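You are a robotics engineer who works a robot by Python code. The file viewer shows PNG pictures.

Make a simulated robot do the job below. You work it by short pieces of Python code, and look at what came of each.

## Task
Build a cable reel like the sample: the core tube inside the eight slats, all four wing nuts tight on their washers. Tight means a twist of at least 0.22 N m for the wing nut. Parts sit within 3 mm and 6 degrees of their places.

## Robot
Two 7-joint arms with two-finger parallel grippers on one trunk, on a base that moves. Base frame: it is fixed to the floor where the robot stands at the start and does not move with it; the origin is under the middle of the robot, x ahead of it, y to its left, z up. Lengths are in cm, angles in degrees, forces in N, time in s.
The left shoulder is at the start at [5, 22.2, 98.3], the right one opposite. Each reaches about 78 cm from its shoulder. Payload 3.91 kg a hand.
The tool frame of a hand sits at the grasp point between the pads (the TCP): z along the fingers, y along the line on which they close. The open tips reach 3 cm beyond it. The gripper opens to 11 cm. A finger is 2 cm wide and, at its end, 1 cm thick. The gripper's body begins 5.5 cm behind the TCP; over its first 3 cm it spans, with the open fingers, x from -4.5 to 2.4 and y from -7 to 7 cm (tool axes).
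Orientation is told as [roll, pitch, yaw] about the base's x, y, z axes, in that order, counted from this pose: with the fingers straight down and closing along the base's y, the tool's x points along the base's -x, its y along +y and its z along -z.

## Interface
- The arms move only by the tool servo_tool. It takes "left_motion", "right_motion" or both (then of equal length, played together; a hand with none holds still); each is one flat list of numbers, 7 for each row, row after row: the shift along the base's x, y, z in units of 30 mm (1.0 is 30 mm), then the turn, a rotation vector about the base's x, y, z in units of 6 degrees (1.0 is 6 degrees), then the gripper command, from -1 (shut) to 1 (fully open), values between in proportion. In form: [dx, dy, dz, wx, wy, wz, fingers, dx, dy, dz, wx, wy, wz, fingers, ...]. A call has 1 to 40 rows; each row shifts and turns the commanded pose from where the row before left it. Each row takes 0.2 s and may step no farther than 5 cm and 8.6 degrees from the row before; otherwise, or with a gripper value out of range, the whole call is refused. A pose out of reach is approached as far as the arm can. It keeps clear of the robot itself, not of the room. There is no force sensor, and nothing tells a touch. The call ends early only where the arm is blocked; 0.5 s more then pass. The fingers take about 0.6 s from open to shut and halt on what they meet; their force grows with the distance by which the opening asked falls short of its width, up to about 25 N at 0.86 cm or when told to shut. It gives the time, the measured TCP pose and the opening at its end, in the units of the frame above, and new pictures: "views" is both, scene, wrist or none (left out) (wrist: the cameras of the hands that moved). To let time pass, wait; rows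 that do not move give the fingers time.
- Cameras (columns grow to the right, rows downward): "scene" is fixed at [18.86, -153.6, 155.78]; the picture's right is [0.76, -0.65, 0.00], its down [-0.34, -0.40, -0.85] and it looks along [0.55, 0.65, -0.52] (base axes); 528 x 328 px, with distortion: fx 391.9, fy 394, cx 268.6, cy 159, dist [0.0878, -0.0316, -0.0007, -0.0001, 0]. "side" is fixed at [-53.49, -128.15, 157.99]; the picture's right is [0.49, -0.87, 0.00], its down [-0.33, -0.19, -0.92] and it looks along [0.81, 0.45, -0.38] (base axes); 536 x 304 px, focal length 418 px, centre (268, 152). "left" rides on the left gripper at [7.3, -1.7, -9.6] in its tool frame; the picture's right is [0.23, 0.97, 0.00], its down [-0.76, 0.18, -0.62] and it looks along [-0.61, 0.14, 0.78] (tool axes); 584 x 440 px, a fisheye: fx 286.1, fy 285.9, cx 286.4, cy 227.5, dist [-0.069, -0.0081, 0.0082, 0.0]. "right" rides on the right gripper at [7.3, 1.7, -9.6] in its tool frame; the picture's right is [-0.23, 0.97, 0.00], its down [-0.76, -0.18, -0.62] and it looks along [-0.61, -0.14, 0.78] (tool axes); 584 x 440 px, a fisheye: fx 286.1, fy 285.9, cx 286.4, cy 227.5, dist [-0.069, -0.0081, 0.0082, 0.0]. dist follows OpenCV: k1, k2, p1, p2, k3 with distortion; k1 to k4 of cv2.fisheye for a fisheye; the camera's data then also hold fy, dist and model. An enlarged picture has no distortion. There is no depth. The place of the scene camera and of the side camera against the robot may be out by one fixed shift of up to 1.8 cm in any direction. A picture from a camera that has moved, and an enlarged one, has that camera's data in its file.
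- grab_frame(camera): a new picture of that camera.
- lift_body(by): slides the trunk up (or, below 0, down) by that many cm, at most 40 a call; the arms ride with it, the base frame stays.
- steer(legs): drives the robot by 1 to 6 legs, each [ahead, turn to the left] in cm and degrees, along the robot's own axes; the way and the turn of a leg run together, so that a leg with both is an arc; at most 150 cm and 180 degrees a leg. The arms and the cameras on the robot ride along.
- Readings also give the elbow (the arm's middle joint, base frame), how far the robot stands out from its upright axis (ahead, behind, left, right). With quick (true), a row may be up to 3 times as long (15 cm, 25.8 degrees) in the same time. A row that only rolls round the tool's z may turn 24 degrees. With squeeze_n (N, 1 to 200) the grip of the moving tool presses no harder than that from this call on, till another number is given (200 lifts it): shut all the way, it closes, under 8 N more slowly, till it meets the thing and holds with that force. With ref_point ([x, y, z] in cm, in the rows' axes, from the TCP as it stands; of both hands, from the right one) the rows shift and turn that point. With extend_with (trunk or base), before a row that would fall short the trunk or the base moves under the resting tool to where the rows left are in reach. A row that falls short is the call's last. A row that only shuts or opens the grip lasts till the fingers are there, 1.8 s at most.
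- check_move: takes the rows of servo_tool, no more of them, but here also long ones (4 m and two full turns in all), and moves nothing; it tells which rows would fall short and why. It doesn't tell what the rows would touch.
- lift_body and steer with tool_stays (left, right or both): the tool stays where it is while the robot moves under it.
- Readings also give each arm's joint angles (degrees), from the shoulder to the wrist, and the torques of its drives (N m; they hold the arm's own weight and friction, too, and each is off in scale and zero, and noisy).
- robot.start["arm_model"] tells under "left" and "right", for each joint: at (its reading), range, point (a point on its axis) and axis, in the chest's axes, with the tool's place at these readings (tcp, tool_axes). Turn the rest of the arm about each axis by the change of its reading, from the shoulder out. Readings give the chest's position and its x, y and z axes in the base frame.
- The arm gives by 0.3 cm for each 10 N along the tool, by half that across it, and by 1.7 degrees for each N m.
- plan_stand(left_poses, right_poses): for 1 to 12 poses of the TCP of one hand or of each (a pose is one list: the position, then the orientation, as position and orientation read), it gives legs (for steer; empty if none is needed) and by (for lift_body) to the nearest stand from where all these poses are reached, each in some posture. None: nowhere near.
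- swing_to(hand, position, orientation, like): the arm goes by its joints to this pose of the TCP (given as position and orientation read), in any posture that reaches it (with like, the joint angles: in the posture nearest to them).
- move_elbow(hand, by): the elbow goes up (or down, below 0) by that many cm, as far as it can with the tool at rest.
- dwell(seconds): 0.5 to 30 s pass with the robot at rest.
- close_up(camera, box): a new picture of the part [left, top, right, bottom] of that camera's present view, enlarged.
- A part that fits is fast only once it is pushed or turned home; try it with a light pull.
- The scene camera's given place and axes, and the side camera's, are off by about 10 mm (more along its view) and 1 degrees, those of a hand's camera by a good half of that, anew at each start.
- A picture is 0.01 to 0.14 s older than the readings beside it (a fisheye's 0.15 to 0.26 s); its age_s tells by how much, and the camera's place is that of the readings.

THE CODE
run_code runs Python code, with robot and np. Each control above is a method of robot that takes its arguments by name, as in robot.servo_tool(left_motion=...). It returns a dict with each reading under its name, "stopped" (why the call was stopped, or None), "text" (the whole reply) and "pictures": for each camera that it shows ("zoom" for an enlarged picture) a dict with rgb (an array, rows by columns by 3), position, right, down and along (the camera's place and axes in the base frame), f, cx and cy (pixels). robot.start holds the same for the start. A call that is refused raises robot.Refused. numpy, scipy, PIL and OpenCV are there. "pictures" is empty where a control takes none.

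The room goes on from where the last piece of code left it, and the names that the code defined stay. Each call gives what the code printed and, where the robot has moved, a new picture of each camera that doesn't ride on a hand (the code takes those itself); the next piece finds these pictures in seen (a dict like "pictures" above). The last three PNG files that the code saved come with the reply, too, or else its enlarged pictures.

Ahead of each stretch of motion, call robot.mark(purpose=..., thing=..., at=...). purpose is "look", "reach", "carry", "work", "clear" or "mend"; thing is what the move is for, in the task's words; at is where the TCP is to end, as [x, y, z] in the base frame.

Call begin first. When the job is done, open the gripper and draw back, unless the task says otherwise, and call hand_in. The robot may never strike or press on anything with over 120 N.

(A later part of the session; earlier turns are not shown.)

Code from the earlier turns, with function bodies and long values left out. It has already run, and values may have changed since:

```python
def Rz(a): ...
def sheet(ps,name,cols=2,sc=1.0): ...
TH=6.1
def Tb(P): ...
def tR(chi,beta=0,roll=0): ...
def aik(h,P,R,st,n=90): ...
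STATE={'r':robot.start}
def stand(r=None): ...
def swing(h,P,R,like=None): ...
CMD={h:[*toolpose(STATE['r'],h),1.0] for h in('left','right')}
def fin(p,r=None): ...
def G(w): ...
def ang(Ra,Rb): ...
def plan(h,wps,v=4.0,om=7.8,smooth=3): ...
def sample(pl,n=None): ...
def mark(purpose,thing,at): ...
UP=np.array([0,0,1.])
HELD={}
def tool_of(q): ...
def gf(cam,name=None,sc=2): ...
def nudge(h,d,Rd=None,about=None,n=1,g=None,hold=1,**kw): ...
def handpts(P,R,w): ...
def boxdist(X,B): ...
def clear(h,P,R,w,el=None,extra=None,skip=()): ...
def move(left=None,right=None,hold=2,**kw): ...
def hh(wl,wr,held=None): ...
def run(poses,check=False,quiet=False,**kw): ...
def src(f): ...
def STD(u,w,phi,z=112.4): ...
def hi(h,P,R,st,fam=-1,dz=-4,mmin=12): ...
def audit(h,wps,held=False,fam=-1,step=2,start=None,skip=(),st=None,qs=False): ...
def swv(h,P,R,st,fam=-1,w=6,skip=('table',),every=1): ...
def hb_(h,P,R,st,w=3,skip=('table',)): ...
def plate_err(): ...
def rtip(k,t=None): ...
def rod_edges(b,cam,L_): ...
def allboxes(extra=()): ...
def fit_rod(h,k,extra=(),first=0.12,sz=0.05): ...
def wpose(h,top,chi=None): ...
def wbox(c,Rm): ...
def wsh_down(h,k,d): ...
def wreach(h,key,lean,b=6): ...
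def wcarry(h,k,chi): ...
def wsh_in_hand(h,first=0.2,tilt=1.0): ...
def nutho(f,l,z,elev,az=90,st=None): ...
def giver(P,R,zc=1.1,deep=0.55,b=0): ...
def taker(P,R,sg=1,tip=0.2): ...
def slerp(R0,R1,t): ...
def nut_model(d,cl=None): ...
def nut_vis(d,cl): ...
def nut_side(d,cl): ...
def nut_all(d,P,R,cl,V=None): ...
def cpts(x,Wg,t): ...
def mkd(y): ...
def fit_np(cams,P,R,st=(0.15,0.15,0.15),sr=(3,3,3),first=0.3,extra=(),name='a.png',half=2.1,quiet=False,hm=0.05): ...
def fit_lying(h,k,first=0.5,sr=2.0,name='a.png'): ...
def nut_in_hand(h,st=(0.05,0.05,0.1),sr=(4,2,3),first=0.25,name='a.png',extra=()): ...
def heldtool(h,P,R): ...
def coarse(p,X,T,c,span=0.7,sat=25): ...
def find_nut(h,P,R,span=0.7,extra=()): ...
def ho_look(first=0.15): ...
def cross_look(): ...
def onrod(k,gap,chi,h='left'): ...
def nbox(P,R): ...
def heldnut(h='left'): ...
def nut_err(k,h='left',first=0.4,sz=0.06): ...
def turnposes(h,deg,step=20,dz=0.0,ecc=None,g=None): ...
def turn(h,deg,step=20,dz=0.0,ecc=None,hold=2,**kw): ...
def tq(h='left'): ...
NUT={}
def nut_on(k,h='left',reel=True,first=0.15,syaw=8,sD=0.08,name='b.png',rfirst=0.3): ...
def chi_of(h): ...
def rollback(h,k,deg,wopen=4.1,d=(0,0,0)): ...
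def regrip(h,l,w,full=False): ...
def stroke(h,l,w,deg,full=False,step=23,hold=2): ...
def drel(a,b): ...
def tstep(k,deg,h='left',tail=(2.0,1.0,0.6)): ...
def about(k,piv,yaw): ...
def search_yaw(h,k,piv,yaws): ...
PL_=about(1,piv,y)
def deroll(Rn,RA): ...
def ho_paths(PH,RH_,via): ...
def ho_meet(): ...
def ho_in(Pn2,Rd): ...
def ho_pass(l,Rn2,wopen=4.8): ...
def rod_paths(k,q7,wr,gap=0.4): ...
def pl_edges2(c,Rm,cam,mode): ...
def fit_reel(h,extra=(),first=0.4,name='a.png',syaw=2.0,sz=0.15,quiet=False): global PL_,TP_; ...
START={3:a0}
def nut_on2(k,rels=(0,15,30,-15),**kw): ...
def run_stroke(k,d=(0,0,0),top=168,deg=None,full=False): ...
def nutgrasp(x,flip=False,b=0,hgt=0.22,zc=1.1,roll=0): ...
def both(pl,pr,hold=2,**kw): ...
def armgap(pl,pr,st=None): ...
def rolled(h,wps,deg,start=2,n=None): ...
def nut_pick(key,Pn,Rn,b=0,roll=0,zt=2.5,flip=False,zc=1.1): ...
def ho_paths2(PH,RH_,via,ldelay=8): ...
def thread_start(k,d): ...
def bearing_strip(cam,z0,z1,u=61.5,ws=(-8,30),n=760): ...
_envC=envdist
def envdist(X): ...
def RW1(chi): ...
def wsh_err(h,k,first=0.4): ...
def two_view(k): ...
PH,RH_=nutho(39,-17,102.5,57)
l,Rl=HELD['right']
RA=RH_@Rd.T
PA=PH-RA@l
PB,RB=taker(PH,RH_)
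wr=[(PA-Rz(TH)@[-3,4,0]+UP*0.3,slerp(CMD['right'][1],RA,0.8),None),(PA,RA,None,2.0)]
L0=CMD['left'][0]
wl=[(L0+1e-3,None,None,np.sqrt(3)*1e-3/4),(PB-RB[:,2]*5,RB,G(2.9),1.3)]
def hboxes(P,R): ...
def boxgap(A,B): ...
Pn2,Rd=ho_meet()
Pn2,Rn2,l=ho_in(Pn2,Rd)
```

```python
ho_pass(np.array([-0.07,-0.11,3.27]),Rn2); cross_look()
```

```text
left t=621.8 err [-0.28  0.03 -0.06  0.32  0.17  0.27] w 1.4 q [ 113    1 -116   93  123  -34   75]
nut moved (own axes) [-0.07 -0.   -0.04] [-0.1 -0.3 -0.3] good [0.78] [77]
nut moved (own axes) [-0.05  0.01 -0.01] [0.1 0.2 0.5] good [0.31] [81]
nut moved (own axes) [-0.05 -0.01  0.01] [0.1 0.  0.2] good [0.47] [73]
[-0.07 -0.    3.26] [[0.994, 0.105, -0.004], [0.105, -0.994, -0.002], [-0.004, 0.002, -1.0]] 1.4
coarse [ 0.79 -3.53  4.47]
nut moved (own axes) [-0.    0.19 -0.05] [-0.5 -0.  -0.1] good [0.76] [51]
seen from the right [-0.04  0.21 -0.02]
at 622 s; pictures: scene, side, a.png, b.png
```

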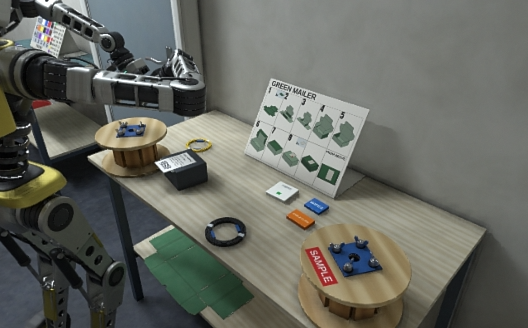

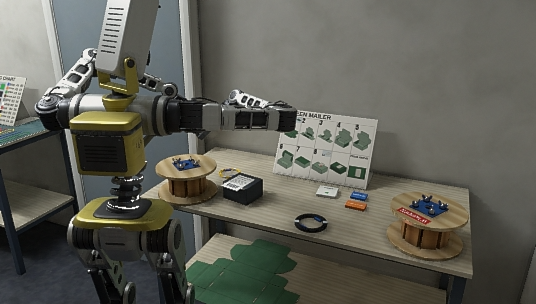

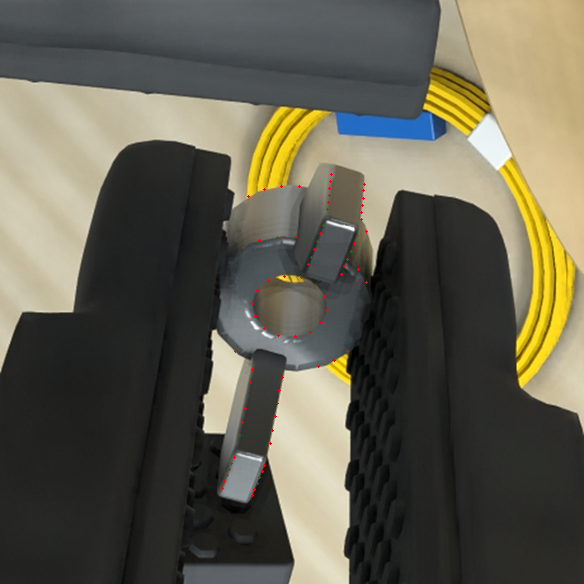

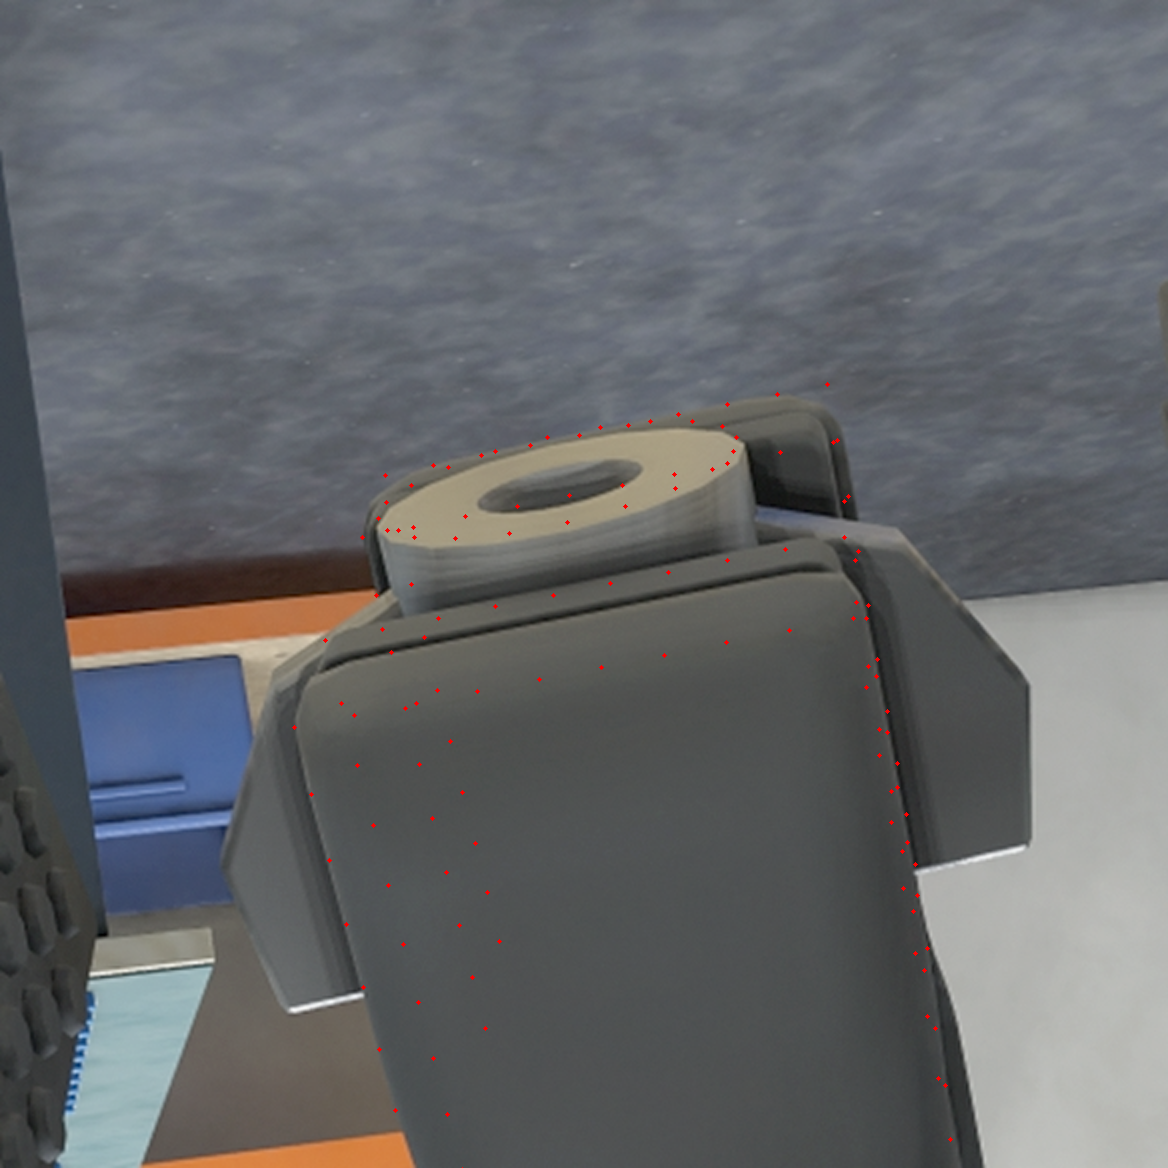

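```python
HELD['left']=(np.array([-0.07,0,3.25]),HELD['left'][1])
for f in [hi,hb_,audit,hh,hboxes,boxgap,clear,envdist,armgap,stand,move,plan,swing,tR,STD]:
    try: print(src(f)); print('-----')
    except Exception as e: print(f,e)
```

```text
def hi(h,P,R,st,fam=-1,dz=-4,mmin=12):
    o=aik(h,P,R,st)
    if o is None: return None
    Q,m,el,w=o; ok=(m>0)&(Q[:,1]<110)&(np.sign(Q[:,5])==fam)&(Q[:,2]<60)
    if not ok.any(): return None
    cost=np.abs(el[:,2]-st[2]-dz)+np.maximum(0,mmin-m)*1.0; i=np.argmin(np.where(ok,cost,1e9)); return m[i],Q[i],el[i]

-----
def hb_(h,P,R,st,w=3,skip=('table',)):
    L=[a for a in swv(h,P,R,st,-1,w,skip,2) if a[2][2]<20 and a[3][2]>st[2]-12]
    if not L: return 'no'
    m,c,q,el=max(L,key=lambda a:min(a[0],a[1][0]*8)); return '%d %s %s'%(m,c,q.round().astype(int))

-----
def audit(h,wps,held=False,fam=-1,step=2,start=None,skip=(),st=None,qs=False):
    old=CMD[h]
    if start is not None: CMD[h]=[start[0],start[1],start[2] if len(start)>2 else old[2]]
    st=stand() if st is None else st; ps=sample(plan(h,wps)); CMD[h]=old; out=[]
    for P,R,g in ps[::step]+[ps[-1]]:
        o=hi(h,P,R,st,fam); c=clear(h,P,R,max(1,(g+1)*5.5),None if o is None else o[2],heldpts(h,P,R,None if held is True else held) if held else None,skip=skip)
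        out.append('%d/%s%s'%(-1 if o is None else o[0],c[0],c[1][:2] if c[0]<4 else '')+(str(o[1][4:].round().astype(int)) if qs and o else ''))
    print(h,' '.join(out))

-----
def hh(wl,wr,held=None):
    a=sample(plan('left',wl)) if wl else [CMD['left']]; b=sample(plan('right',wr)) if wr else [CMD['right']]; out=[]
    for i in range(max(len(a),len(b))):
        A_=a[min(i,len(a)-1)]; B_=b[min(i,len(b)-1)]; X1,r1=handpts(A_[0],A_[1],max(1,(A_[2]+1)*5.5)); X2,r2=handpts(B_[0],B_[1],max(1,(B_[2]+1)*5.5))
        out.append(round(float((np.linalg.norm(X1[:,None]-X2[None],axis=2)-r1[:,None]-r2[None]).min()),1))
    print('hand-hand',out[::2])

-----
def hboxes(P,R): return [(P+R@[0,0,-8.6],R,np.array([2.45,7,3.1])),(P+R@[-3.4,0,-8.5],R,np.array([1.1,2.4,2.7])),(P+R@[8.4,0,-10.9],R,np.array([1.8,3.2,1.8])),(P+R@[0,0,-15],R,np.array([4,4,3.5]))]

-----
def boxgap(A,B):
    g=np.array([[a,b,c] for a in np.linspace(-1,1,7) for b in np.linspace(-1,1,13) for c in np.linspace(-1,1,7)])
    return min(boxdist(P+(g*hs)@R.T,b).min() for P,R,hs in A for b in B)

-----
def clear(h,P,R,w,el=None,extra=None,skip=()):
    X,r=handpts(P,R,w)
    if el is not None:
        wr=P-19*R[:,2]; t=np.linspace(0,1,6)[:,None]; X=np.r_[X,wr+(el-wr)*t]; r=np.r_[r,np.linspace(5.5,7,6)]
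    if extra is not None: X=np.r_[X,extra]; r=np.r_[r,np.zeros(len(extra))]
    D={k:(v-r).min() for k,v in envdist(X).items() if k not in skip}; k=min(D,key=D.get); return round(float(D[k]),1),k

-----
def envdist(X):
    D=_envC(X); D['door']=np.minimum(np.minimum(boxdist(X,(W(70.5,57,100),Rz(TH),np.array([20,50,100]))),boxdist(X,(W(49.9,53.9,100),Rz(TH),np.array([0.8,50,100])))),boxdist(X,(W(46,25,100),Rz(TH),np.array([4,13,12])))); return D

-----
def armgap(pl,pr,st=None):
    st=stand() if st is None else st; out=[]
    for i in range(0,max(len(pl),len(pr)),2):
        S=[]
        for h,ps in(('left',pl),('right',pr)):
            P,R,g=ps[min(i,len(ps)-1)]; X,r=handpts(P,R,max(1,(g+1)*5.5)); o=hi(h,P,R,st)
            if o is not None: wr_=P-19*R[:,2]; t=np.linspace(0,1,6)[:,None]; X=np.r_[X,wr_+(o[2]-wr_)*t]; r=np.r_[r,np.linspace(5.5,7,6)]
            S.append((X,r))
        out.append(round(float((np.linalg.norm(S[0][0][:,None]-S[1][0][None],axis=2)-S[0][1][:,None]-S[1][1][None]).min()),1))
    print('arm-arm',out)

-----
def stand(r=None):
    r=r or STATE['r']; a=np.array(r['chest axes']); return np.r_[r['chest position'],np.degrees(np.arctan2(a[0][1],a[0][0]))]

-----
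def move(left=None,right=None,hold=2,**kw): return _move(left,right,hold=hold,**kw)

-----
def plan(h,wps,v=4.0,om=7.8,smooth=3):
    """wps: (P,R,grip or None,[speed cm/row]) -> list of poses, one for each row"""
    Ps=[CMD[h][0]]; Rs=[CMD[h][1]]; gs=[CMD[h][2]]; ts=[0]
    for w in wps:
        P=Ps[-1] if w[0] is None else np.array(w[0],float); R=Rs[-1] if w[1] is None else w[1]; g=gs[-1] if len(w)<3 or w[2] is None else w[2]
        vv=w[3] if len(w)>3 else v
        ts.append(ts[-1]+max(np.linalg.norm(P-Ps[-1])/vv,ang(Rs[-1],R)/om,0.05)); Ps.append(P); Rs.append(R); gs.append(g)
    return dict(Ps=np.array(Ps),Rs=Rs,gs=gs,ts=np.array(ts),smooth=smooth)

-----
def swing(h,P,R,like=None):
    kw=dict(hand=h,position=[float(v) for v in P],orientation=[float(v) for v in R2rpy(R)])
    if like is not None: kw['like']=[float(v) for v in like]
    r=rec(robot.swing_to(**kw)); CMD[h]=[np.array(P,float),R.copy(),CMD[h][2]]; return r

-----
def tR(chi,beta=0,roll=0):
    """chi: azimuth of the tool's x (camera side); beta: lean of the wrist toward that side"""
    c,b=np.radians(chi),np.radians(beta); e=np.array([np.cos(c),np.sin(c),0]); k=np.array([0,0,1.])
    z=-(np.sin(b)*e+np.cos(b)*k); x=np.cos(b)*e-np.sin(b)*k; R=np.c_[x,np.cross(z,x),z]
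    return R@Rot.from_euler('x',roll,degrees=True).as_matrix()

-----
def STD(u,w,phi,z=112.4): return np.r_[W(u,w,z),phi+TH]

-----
at 622 s; pictures: none, as the robot has not moved
```

```python
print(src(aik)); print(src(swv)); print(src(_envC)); 
C=np.r_[PL_[:2],91.3]; st=stand(); print(st)
def rimgrip(az,up=1,r=11.0,skew=0,C=C,tilt=0):
    a=np.radians(az+TH); e=np.array([np.cos(a),np.sin(a),0]); b=np.radians(az+skew+TH); z=-np.array([np.cos(b),np.sin(b),0]); z=z*np.cos(np.radians(tilt))-UP*np.sin(np.radians(tilt)); y=UP*up; y=y-z*(y@z); y/=np.linalg.norm(y); return C+e*r,np.c_[np.cross(y,z),y,z]
for az in range(-170,31,15):
    for up in(1,-1):
        P,R=rimgrip(az,up); o=aik('right',P,R,st); s=''
        if o is not None:
            Q,m,el,w=o
            for fam in(-1,1):
                ok=(m>0)&(np.sign(Q[:,5])==fam)
                if ok.any():
                    i=np.argmax(np.where(ok,m,-9)); s+=' | fam %d m %d q %s el %s %s'%(fam,m[i],Q[i].round().astype(int),np.round(Tb(el[i])).astype(int),clear('right',P,R,4,el[i],skip=('table','reel')))
        print(az,up,s)
```

```text
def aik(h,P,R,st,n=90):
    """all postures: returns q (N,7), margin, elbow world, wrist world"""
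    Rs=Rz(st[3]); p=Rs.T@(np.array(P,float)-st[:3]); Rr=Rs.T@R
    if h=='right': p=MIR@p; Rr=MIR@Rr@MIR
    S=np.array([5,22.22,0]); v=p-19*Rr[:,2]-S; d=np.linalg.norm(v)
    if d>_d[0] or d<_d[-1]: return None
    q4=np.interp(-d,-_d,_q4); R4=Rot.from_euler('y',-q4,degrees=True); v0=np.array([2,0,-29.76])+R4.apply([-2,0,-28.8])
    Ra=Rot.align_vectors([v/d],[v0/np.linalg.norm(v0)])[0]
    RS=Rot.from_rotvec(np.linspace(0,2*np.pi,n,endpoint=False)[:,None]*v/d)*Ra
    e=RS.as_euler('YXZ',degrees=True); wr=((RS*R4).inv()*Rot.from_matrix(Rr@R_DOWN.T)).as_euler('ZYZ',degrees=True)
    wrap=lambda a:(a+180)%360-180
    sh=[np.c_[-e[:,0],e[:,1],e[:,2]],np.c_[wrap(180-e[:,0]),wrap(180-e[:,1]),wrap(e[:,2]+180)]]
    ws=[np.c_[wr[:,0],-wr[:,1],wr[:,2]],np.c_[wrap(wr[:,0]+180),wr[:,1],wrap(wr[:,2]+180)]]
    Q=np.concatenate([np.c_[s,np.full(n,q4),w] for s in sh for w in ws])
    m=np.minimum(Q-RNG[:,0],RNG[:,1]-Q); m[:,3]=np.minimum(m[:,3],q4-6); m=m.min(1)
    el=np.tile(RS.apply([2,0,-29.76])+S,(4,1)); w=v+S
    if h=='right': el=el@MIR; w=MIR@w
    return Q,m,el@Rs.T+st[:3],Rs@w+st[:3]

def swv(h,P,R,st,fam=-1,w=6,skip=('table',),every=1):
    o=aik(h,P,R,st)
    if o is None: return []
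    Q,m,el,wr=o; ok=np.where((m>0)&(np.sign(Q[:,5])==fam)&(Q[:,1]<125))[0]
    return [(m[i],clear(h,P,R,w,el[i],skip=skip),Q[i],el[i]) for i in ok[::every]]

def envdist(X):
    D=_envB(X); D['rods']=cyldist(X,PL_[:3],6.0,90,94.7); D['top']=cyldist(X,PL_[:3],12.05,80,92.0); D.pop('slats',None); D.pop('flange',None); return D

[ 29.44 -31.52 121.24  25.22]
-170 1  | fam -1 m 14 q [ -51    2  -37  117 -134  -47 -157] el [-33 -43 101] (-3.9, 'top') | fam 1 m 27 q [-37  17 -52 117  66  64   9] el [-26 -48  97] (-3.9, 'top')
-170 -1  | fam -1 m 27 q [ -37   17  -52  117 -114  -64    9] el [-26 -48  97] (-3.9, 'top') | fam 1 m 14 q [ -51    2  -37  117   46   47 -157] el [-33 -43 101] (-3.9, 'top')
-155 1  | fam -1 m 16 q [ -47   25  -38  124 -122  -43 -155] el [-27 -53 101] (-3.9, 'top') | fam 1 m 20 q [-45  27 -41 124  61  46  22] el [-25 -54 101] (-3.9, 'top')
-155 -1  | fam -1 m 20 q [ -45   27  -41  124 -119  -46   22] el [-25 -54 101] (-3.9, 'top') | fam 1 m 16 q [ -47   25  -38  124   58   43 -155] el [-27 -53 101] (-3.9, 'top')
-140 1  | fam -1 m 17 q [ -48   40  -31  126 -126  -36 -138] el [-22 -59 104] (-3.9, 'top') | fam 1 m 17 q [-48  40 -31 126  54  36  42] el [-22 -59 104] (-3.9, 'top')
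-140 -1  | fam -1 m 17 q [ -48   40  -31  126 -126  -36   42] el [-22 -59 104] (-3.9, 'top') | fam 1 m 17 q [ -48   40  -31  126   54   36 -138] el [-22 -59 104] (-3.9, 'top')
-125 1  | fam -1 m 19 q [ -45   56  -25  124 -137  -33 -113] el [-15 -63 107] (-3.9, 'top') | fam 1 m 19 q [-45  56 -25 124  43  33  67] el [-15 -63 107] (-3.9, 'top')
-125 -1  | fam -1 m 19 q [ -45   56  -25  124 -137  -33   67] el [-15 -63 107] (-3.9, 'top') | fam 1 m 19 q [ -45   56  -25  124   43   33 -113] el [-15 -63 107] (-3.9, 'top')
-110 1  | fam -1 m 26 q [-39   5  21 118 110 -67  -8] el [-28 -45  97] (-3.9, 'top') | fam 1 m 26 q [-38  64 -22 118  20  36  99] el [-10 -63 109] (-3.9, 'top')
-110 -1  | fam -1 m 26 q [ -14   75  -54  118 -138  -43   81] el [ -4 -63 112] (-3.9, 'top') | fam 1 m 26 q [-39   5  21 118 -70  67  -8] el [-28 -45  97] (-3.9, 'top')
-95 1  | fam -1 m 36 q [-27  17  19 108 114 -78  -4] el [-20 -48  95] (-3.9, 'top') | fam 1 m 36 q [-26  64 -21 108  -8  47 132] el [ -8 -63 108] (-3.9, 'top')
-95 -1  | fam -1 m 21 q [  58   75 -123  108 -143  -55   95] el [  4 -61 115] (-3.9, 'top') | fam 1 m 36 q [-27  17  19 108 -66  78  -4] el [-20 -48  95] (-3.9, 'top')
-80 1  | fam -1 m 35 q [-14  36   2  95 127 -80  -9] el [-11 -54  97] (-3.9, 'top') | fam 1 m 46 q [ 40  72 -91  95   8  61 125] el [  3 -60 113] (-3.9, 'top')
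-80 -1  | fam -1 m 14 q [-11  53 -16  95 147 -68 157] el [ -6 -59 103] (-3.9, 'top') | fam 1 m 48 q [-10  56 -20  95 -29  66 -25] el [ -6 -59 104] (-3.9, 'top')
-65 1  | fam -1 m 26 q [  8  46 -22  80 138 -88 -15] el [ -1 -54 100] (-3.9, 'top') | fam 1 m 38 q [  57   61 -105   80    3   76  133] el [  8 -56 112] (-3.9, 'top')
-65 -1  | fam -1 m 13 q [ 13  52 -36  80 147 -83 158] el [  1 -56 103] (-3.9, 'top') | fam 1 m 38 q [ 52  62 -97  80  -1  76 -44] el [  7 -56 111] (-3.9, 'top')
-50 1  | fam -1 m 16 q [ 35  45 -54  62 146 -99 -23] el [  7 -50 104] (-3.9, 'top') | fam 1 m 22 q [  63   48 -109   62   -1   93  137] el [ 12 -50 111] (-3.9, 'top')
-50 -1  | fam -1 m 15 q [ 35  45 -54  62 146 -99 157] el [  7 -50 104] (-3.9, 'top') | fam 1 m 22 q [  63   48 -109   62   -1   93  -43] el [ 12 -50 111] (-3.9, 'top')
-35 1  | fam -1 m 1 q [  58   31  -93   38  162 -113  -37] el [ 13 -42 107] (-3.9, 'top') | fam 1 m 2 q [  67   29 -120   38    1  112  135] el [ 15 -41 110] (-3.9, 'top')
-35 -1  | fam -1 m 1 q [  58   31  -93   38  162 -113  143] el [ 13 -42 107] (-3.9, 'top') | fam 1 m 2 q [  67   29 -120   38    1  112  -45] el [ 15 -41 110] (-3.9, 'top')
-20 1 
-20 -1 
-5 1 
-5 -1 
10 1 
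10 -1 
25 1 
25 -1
at 622 s; pictures: none, as the robot has not moved
```

```python
def rest(az,lean=55,r=10.0,gap=0.0,C=None):
    C=PL_[:2] if C is None else C; R=tR(az+TH,lean); a=np.radians(az+TH); return np.r_[C+r*np.array([np.cos(a),np.sin(a)]),91.9+gap]-R@[1,0,3.05],R
def sweepgap(P,R,w=4.8):
    X2,r2=handpts(P,R,w); out=[]
    for k in range(4):
        g=9
        for chi in range(0,360,15):
            X1,r1=handpts(rtip(k)+UP*(3.25-1.45),tR(chi),4.2); g=min(g,(np.linalg.norm(X1[:,None]-X2[None],axis=2)-r1[:,None]-r2[None]).min())
        out.append(round(float(g),1))
    return out
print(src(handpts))
for az in(-75,-60,-45):
    for lean in(50,58):
        P,R=rest(az,lean); o=hi('right',P,R,stand()); print(az,lean,P.round(1),None if o is None else (round(o[0]),o[1].round()),sweepgap(P,R),clear('right',P,R,4.8,None if o is None else o[2],skip=('top',)),round(ang(R,CMD['right'][1])))
```

```text
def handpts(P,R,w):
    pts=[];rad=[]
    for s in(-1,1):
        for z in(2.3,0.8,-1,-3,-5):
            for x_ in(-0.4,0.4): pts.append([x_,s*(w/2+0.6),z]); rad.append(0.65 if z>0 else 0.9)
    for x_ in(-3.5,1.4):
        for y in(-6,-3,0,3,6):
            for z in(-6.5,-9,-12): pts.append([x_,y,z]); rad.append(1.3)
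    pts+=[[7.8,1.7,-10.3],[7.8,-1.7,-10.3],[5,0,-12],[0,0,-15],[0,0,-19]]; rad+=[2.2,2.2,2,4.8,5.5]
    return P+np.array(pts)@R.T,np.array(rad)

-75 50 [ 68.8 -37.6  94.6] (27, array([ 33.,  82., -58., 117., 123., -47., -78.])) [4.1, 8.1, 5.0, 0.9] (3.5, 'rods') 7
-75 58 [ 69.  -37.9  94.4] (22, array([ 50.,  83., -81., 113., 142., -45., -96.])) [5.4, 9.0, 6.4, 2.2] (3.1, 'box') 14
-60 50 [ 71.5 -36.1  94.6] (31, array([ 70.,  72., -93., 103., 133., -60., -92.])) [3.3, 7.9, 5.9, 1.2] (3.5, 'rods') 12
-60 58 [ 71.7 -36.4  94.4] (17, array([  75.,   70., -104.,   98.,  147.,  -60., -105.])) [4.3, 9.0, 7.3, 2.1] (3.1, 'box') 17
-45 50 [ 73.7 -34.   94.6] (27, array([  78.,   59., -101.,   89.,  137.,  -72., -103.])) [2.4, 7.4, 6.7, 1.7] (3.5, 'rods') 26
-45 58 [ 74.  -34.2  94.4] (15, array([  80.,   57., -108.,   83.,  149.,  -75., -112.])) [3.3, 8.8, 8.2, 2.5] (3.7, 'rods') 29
at 622 s; pictures: none, as the robot has not moved
```

```python
Pr0,Rr0,_=CMD['right']; PS,RS_=rest(-58,54,gap=1.3)
wr=[(Pr0-Rr0[:,2]*5.5,Rr0,None,3),(PS+np.array([1.5,-3,6]),RS_,None),(PS,RS_,None,2.5)]
def rod_paths2(k,q7,wr,gap=0.4,wait=1.8):
    st=stand(); q=hi('left',rtip(k)+UP*3.3,tR(200),st)[1]; chi=200+q7-q[6]; P1,R1=onrod(k,gap,chi); PL0,RL0,_=CMD['left']
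    wl=[(PL0+1e-3,None,None,0.0017/wait),(PL0*0.5+P1*0.5+UP*2,slerp(RL0,R1,0.55),None),(P1+UP*1.5,R1,None),(P1,R1,None,1.2)]
    audit('left',wl,qs=True); audit('right',wr,qs=True); hh(wl,wr); return wl,P1
wl,P1=rod_paths2(0,160,wr,wait=3); print(P1,PS,sweepgap(*rest(-58,54)))
pl_=sample(plan('left',wl)); pr_=sample(plan('right',wr)); armgap(pl_,pr_); print(len(pl_),len(pr_))
print([round(float(boxgap(hboxes(*pl_[min(i,len(pl_)-1)][:2]),hboxes(*pr_[min(i,len(pr_)-1)][:2]))),1) for i in range(0,max(len(pl_),len(pr_)),2)])
```

```text
left 29/7.4[ 86 -65  84] 29/7.4[ 86 -65  84] 28/7.1[ 83 -67  93] 26/6.4[ 79 -74 109] 23/5.8[ 76 -82 124] 21/4.7[ 77 -86 138] 18/3.0ro[ 77 -92 150] 12/1.2ro[ 82 -90 159] 11/0.1ro[ 81 -90 160] 11/0.1ro[ 81 -90 160]
right 30/8.5[118 -67 -56] 33/10.7[123 -74 -62] 31/8.2[132 -75 -83] 27/3.5to[137 -68 -94] 25/1.5to[139 -63 -97] 25/1.5to[139 -63 -97]
hand-hand [1.2, 2.5, 4.1, 6.0, 6.9, 6.4, 6.0, 5.4, 4.5]
[ 68.738 -25.771  97.752] [ 71.951 -36.013  95.802] [3.9, 8.5, 6.7, 1.9]
arm-arm [1.2, 2.5, 4.1, 6.0, 6.9, 6.4, 6.0, 5.4, 4.5]
17 9
[1.8, 5.1, 8.6, 9.7, 9.7, 8.8, 7.7, 5.2, 4.1]
at 622 s; pictures: none, as the robot has not moved
```

```python
mark('carry','wing nut',P1); move(left=wl,right=wr,check='go'); d=nut_err(0,first=0.6); print(STATE['reelgood'],PL_)
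```

```text
left t=626.6 err [-0.21  0.03 -0.01  0.16  0.24  0.27] w 1.4 q [ 111  -15 -122   80  121  -60  155]
 right t=626.6 err [ 0.16  0.13 -0.02  0.16 -0.2  -0.16] w 4.76 q [ 58  70 -78 100 133 -66 -93]
reel [ 64.6  -26.55  92.28 -31.33] moved [-0.02  0.11 -0.03  0.13] good [0.48, 0.83] 134
tip-bore [ 0.197  0.084 -0.379] tilt [ 0.2 -0.2]
0.8283582089552238 [ 64.598 -26.552  92.277 -31.328]
at 627 s; pictures: scene, side, a.png, b.png
```

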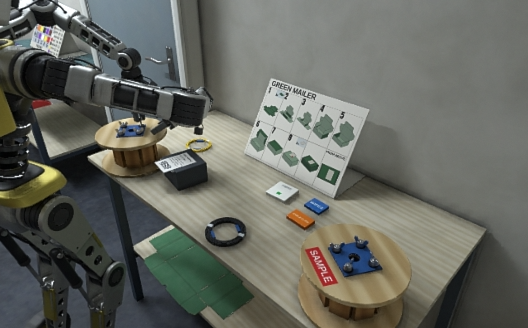

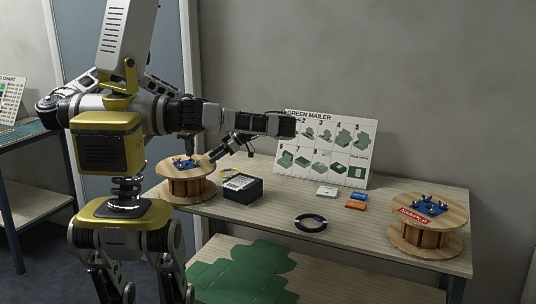

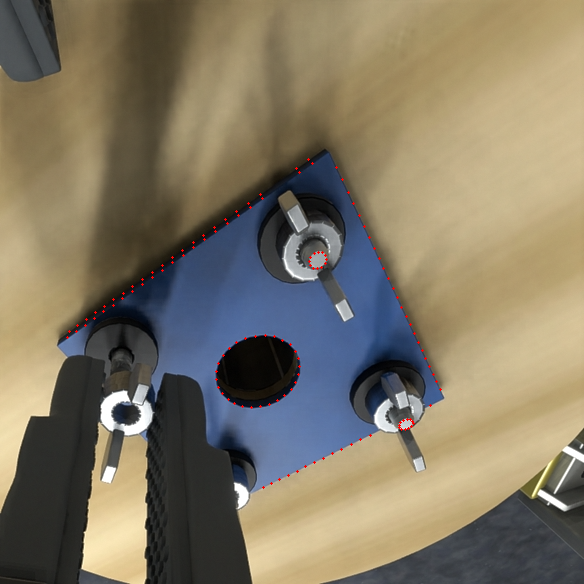

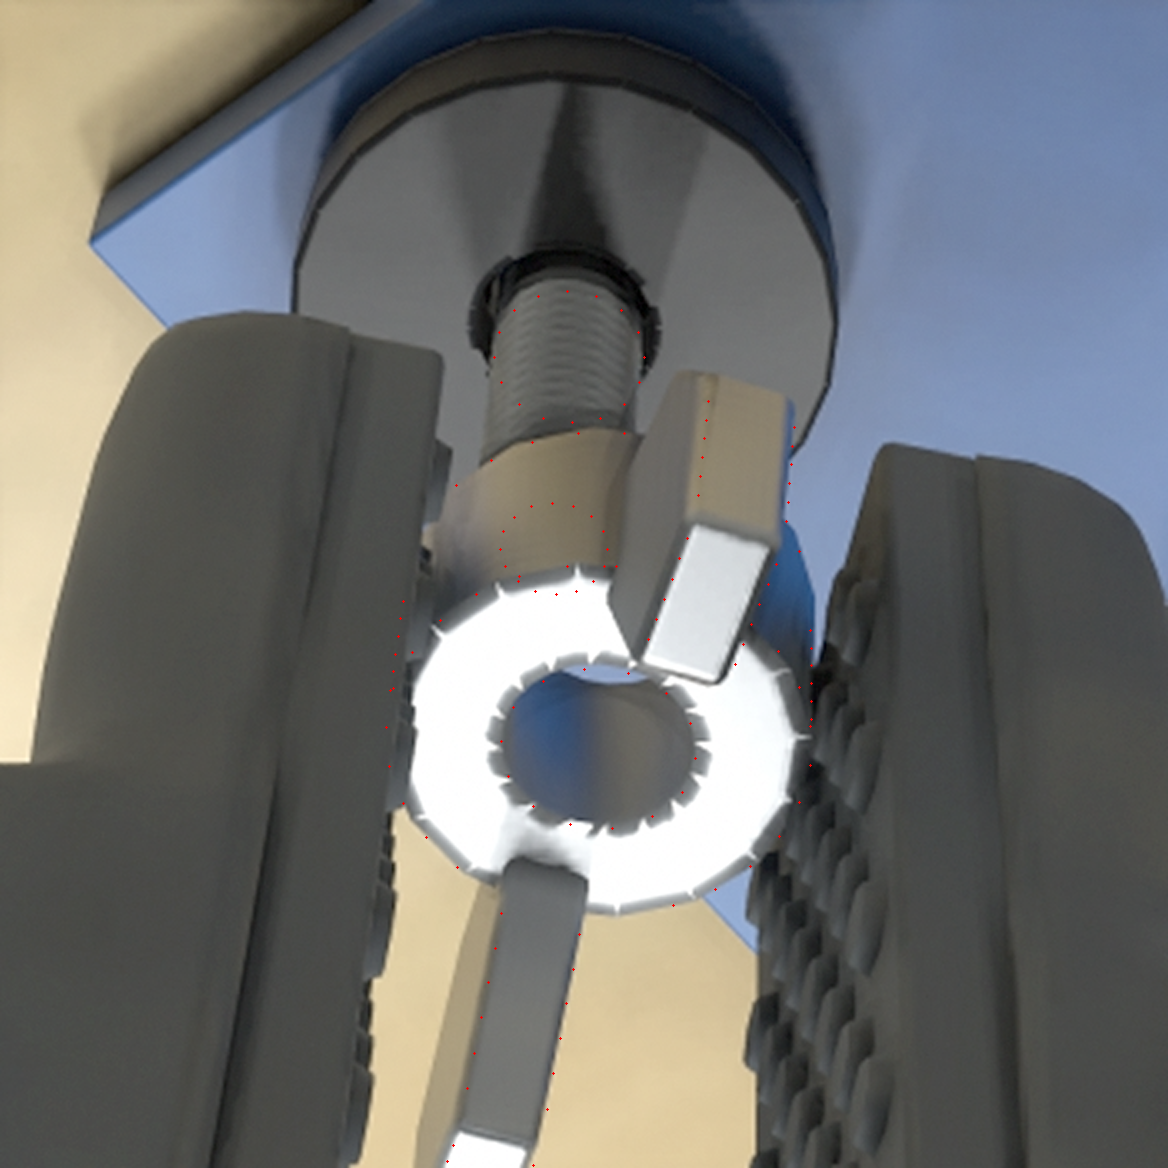

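```python
P,R=tool_of(fin(gf('left')))
Pn,Rn=fit_np(['left'],P+R@HELD['left'][0],R@HELD['left'][1],st=(0.1,0.08,0.02),sr=(0.2,1.5,4),first=0.2,name=None); sheet(STATE['nutims'],'c.png',cols=1)
print((R.T@(Pn-P)).round(3),(R.T@Rn).round(3)); HELD['left']=(R.T@(Pn-P),R.T@Rn); d=nut_err(0,first=0.3); print(R.T@d)
```

```text
nut moved (own axes) [ 0.03  0.   -0.  ] [-0.1 -3.2  0.6] good [0.61] [74]
[-0.042 -0.002  3.253] [[ 0.994  0.095 -0.06 ]
 [ 0.095 -0.995 -0.009]
 [-0.06   0.003 -0.998]]
reel [ 64.6  -26.55  92.27 -31.31] moved [-0.    0.   -0.04  0.02] good [0.81, 0.84] 134
tip-bore [ 0.189  0.117 -0.382] tilt [0.1 3. ]
[-0.081 -0.207  0.383]
at 627 s; pictures: c.png, a.png, b.png
```

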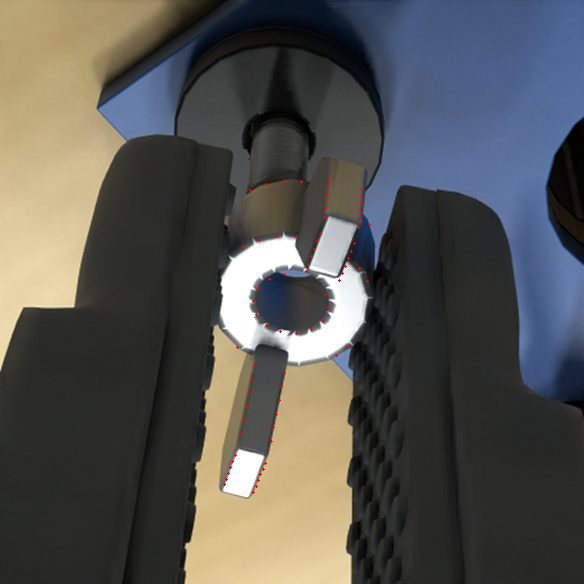

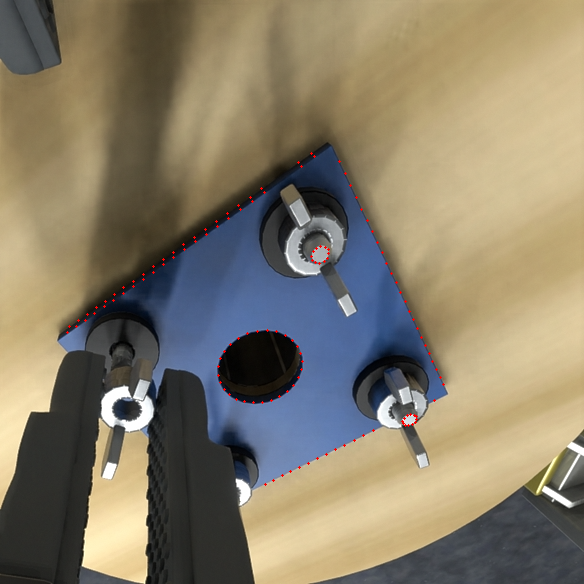

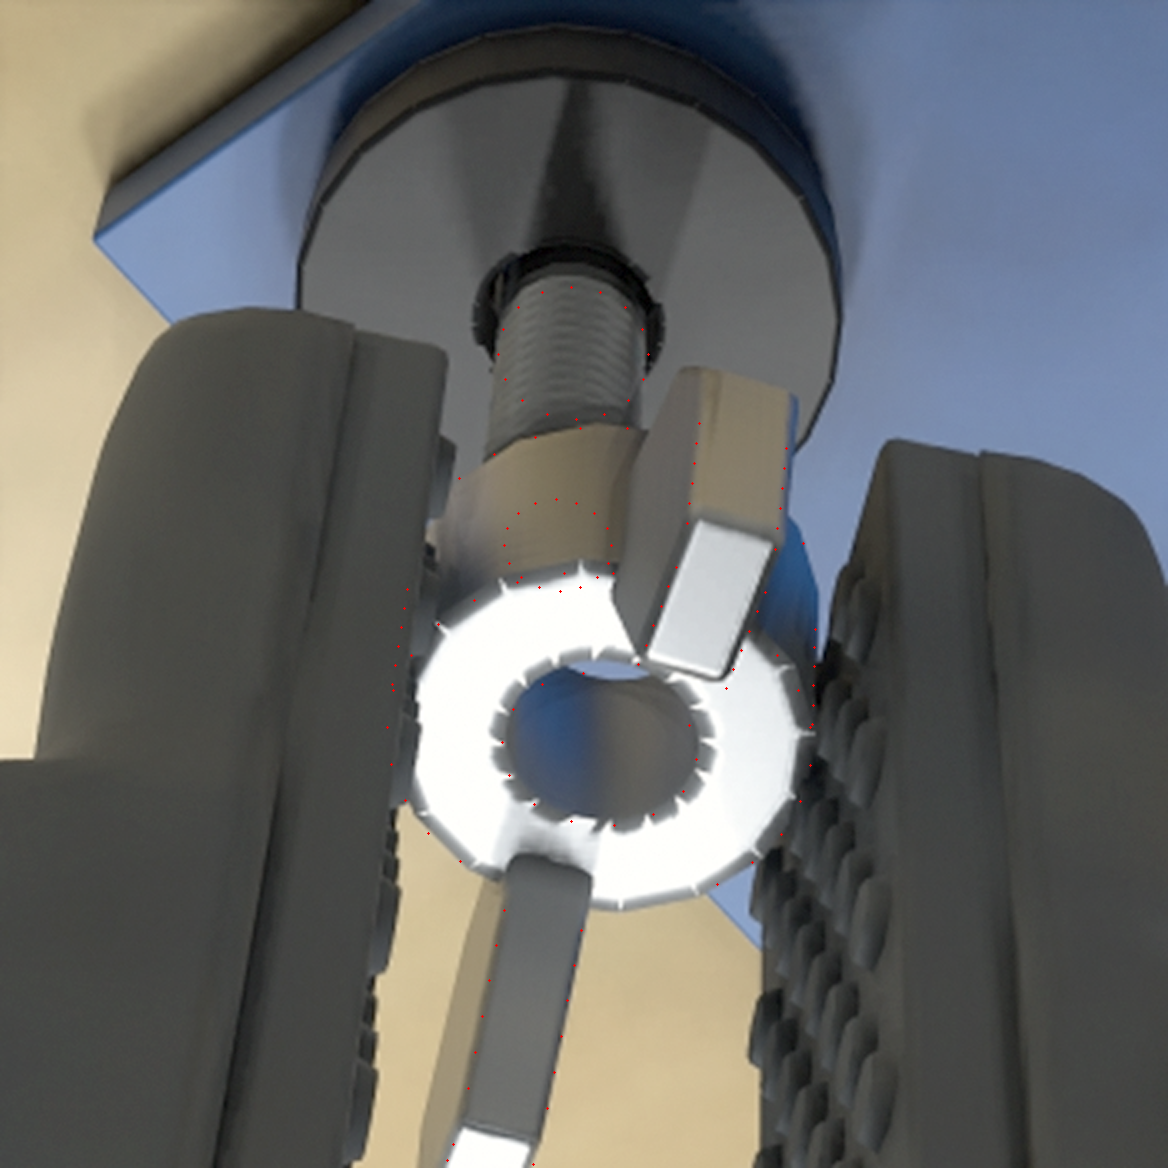

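```python
for a in(8,11,14):
    Pn,Rn=fit_np(['left'],P+R@np.array([-0.07,0,3.25]),R@Rz(a)@np.diag([1.,-1,-1]),st=(0.1,0.08,0.03),sr=(0.2,1.5,4),first=0.2,name=None)
    Rl=R.T@Rn; print(a,(R.T@(Pn-P)).round(3),np.degrees(np.arctan2(Rl[1,0],Rl[0,0])).round(1),np.degrees(Rl[:2,2]).round(1)); globals()['cand%d'%a]=(R.T@(Pn-P),Rl,STATE['nutims'][0])
sheet([cand8[2],cand11[2],cand14[2]],'c.png',cols=3)
```

```text
nut moved (own axes) [ 0.03  0.   -0.  ] [-0.  -3.8  2.5] good [0.64] [74]
8 [-0.042 -0.     3.255] 5.5 [-3.8 -0.5]
nut moved (own axes) [ 0.01 -0.08  0.01] [ 0.1 -0.1 -1.7] good [0.32] [78]
11 [-0.072  0.086  3.24 ] 12.7 [-0.1  0.1]
nut moved (own axes) [0.01 0.   0.  ] [ 0.1 -0.2 -1.7] good [0.5] [72]
14 [-0.061 -0.001  3.247] 15.7 [-0.2  0. ]
at 627 s; pictures: c.png
```

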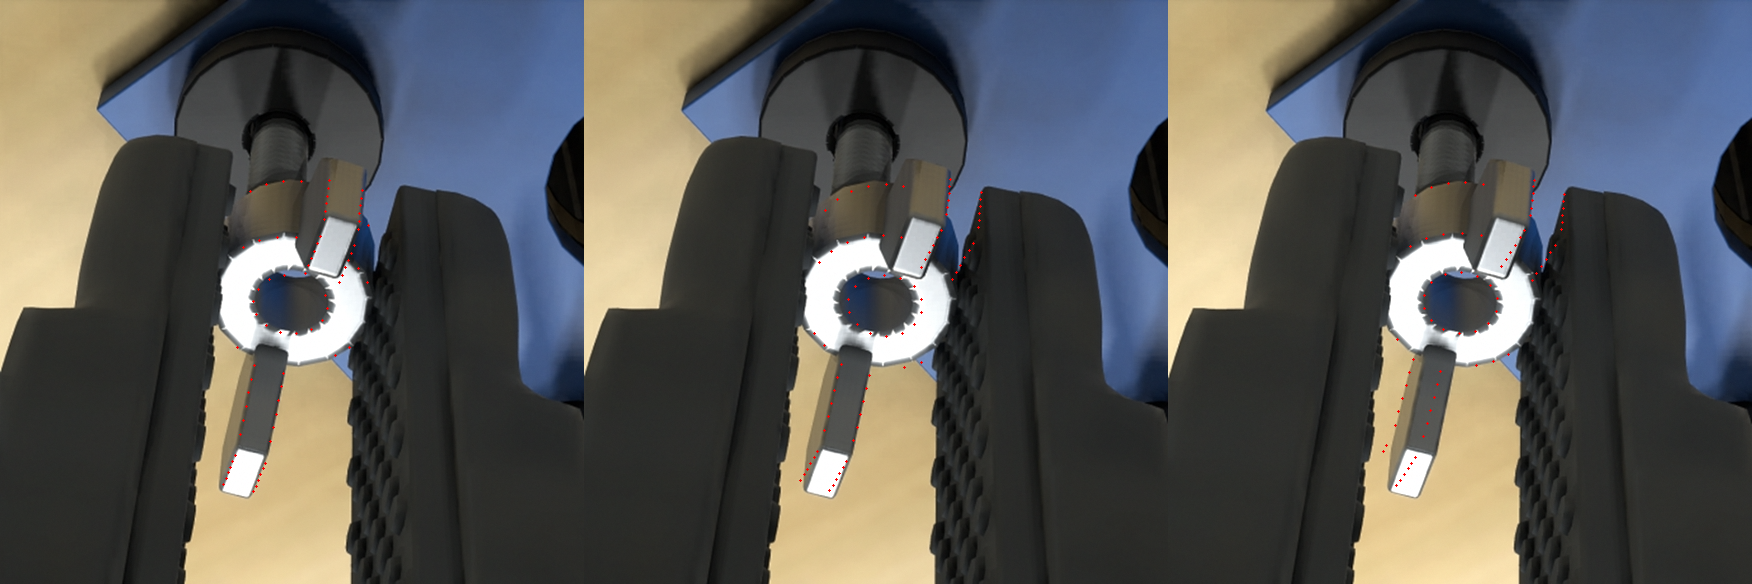

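```python
HELD['left']=(np.array([-0.065,0,3.25]),Rz(6.5)@np.diag([1.,-1,-1]))
Pc,Rc,g=CMD['left']; dd=np.array([0.195,0.085,0])*0.78; mark('carry','wing nut',Pc+dd-UP*0.65)
ps=[(Pc+dd-UP*0.08,Rc,g),(Pc+dd-UP*0.25,Rc,g),(Pc+dd-UP*0.45,Rc,g),(Pc+dd-UP*0.65,Rc,g)]
run({'left':ps+[ps[-1]]*2}); print(tq()); d=nut_err(0,first=0.3)
```

```text
left t=627.9 err [-0.22  0.04 -0.09  0.15  0.24  0.25] w 1.4 q [ 110  -15 -123   80  120  -59  154]
[ 8.69  2.18  5.79 -1.44  0.09  0.07  0.03]
reel [ 64.56 -26.54  92.22 -31.33] moved [-0.04  0.01 -0.09 -0.02] good [0.83, 0.82] 132
tip-bore [0.01  0.025 0.304] tilt [ 0.2 -0.4]
at 628 s; pictures: scene, side, a.png, b.png
```

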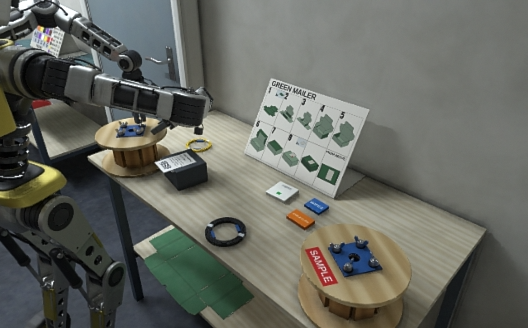

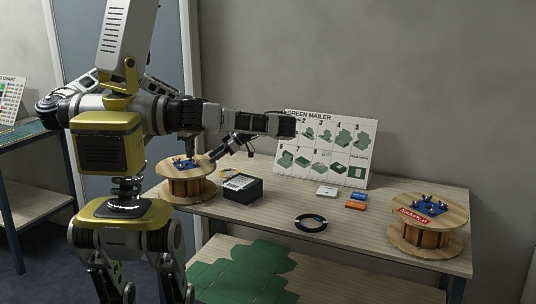

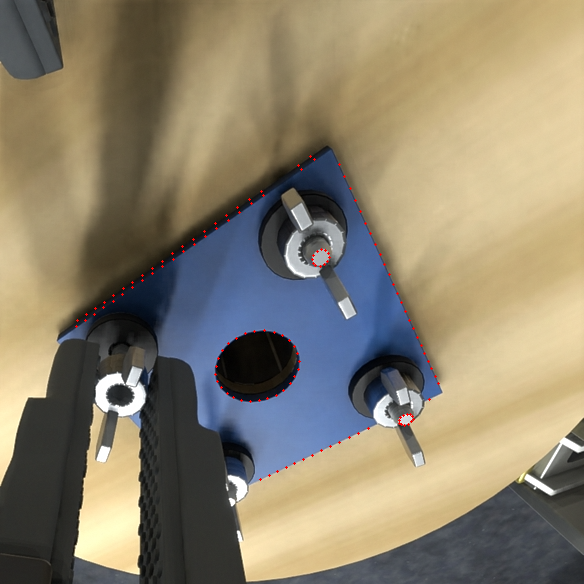

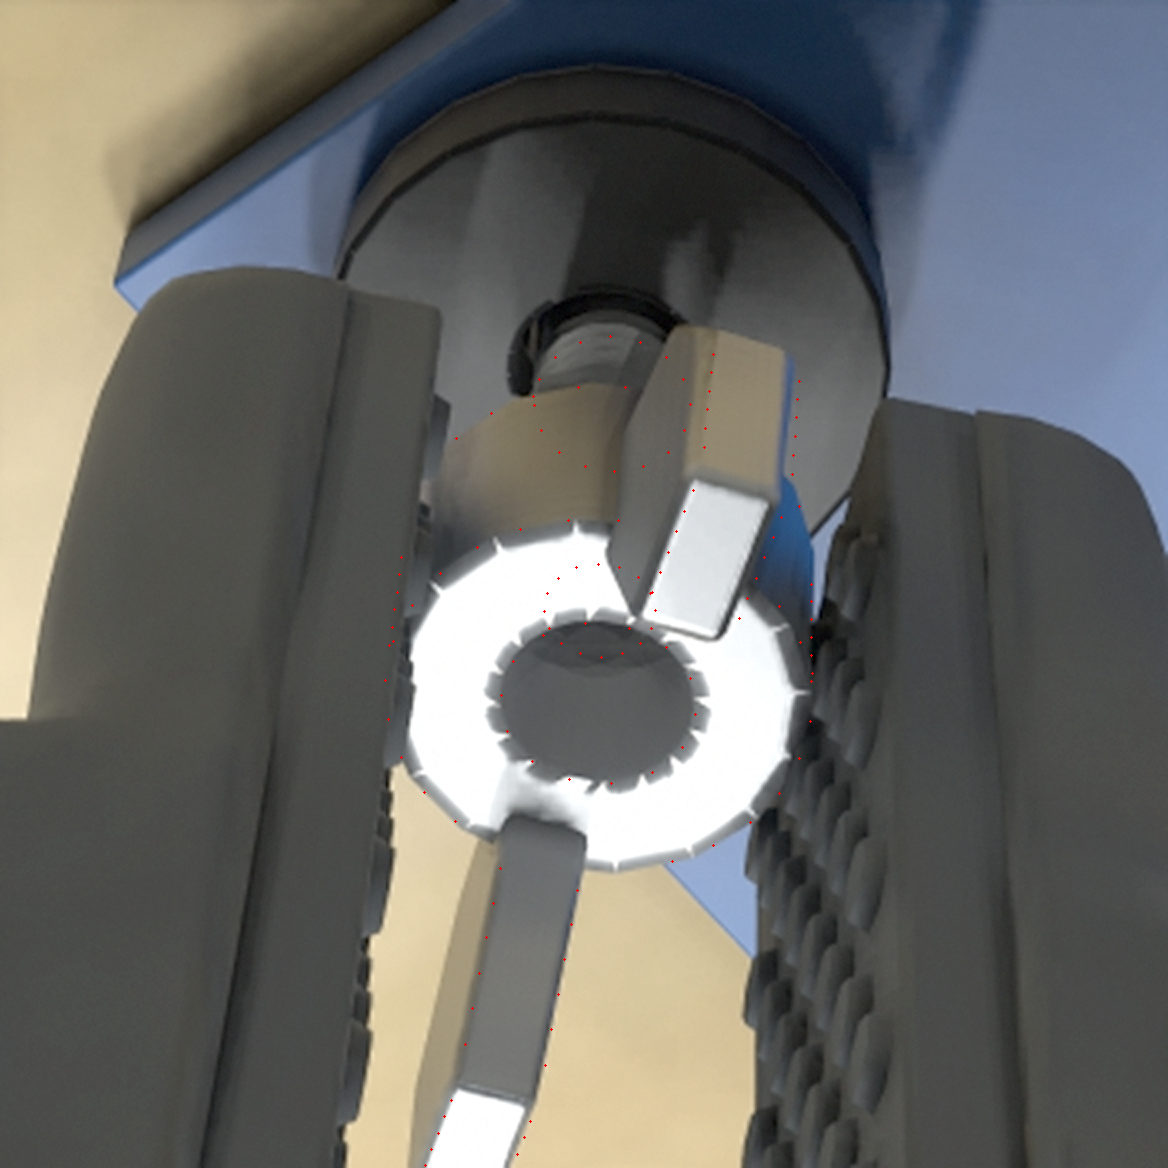

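```python
def thread_start(k,d):
    nudge('left',[d[0]*0.3,d[1]*0.3,-(1.04-d[2])-0.15],n=3,hold=2); print(tq())
    a=np.degrees(np.arctan2(HELD['left'][1][1,0],HELD['left'][1][0,0]))
    NUT[k]=[1.04,chi_of('left')-a]; START[k]=NUT[k][1]-PL_[3]; l,rel=nut_on2(k,rels=(0,-12,12),first=0.25,syaw=8,sD=0.06); assert 0.85<NUT[k][0]<1.15
    q7=STATE['r']['left_joint angles'][6]; A=q7+167; START[k]=NUT[k][1]-PL_[3]
    turn('left',A,22.5,dz=-0.02,ecc=l[:2]); print(tq()); NUT[k]=[NUT[k][0]+A/3600,NUT[k][1]-A]
    return nut_on2(k,sD=0.03,first=0.25,syaw=8,rfirst=0.5)
mark('work','wing nut',CMD['left'][0]-UP*0.9); l,rel=thread_start(0,d)
```

```text
left t=629.0 err [-0.13 -0.01  0.15  0.04  0.05  0.31] w 1.4 q [ 108  -14 -121   80  117  -60  156]
[ 7.63  1.91  4.36 -0.14  0.08 -0.1   0.04]
reel [ 64.62 -26.58  92.31 -31.28] moved [ 0.06 -0.04  0.02  0.05] good [0.83, 0.83] 140
nut 0 depth 1.056 az -87.1 (turned 0.0) rel to hand -6.6 in tool [-0.05 -0.    3.25] good 0.81 tip 24 off plate fit [ 0.03 -0.05  0.03]
   turned in all 0
 left t=632.6 err [-0.17 -0.06  0.04 -0.06  0.11 -0.13] w 1.39 q [  93   -8 -104   79   96  -76 -163]
[ 8.16  0.06  6.87  0.96 -0.01  0.17 -0.01]
reel [ 64.53 -26.6   92.23 -31.95] moved [-0.09 -0.02 -0.06 -0.67] good [0.85, 0.85] 115
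nut 0 depth 1.141 az -411.0 (turned -0.1) rel to hand -7.1 in tool [-0.09  0.    3.3 ] good 0.73 tip 24 off plate fit [ 0.03 -0.01  0.01]
   turned in all 323
at 633 s; pictures: scene, side, b.png
```

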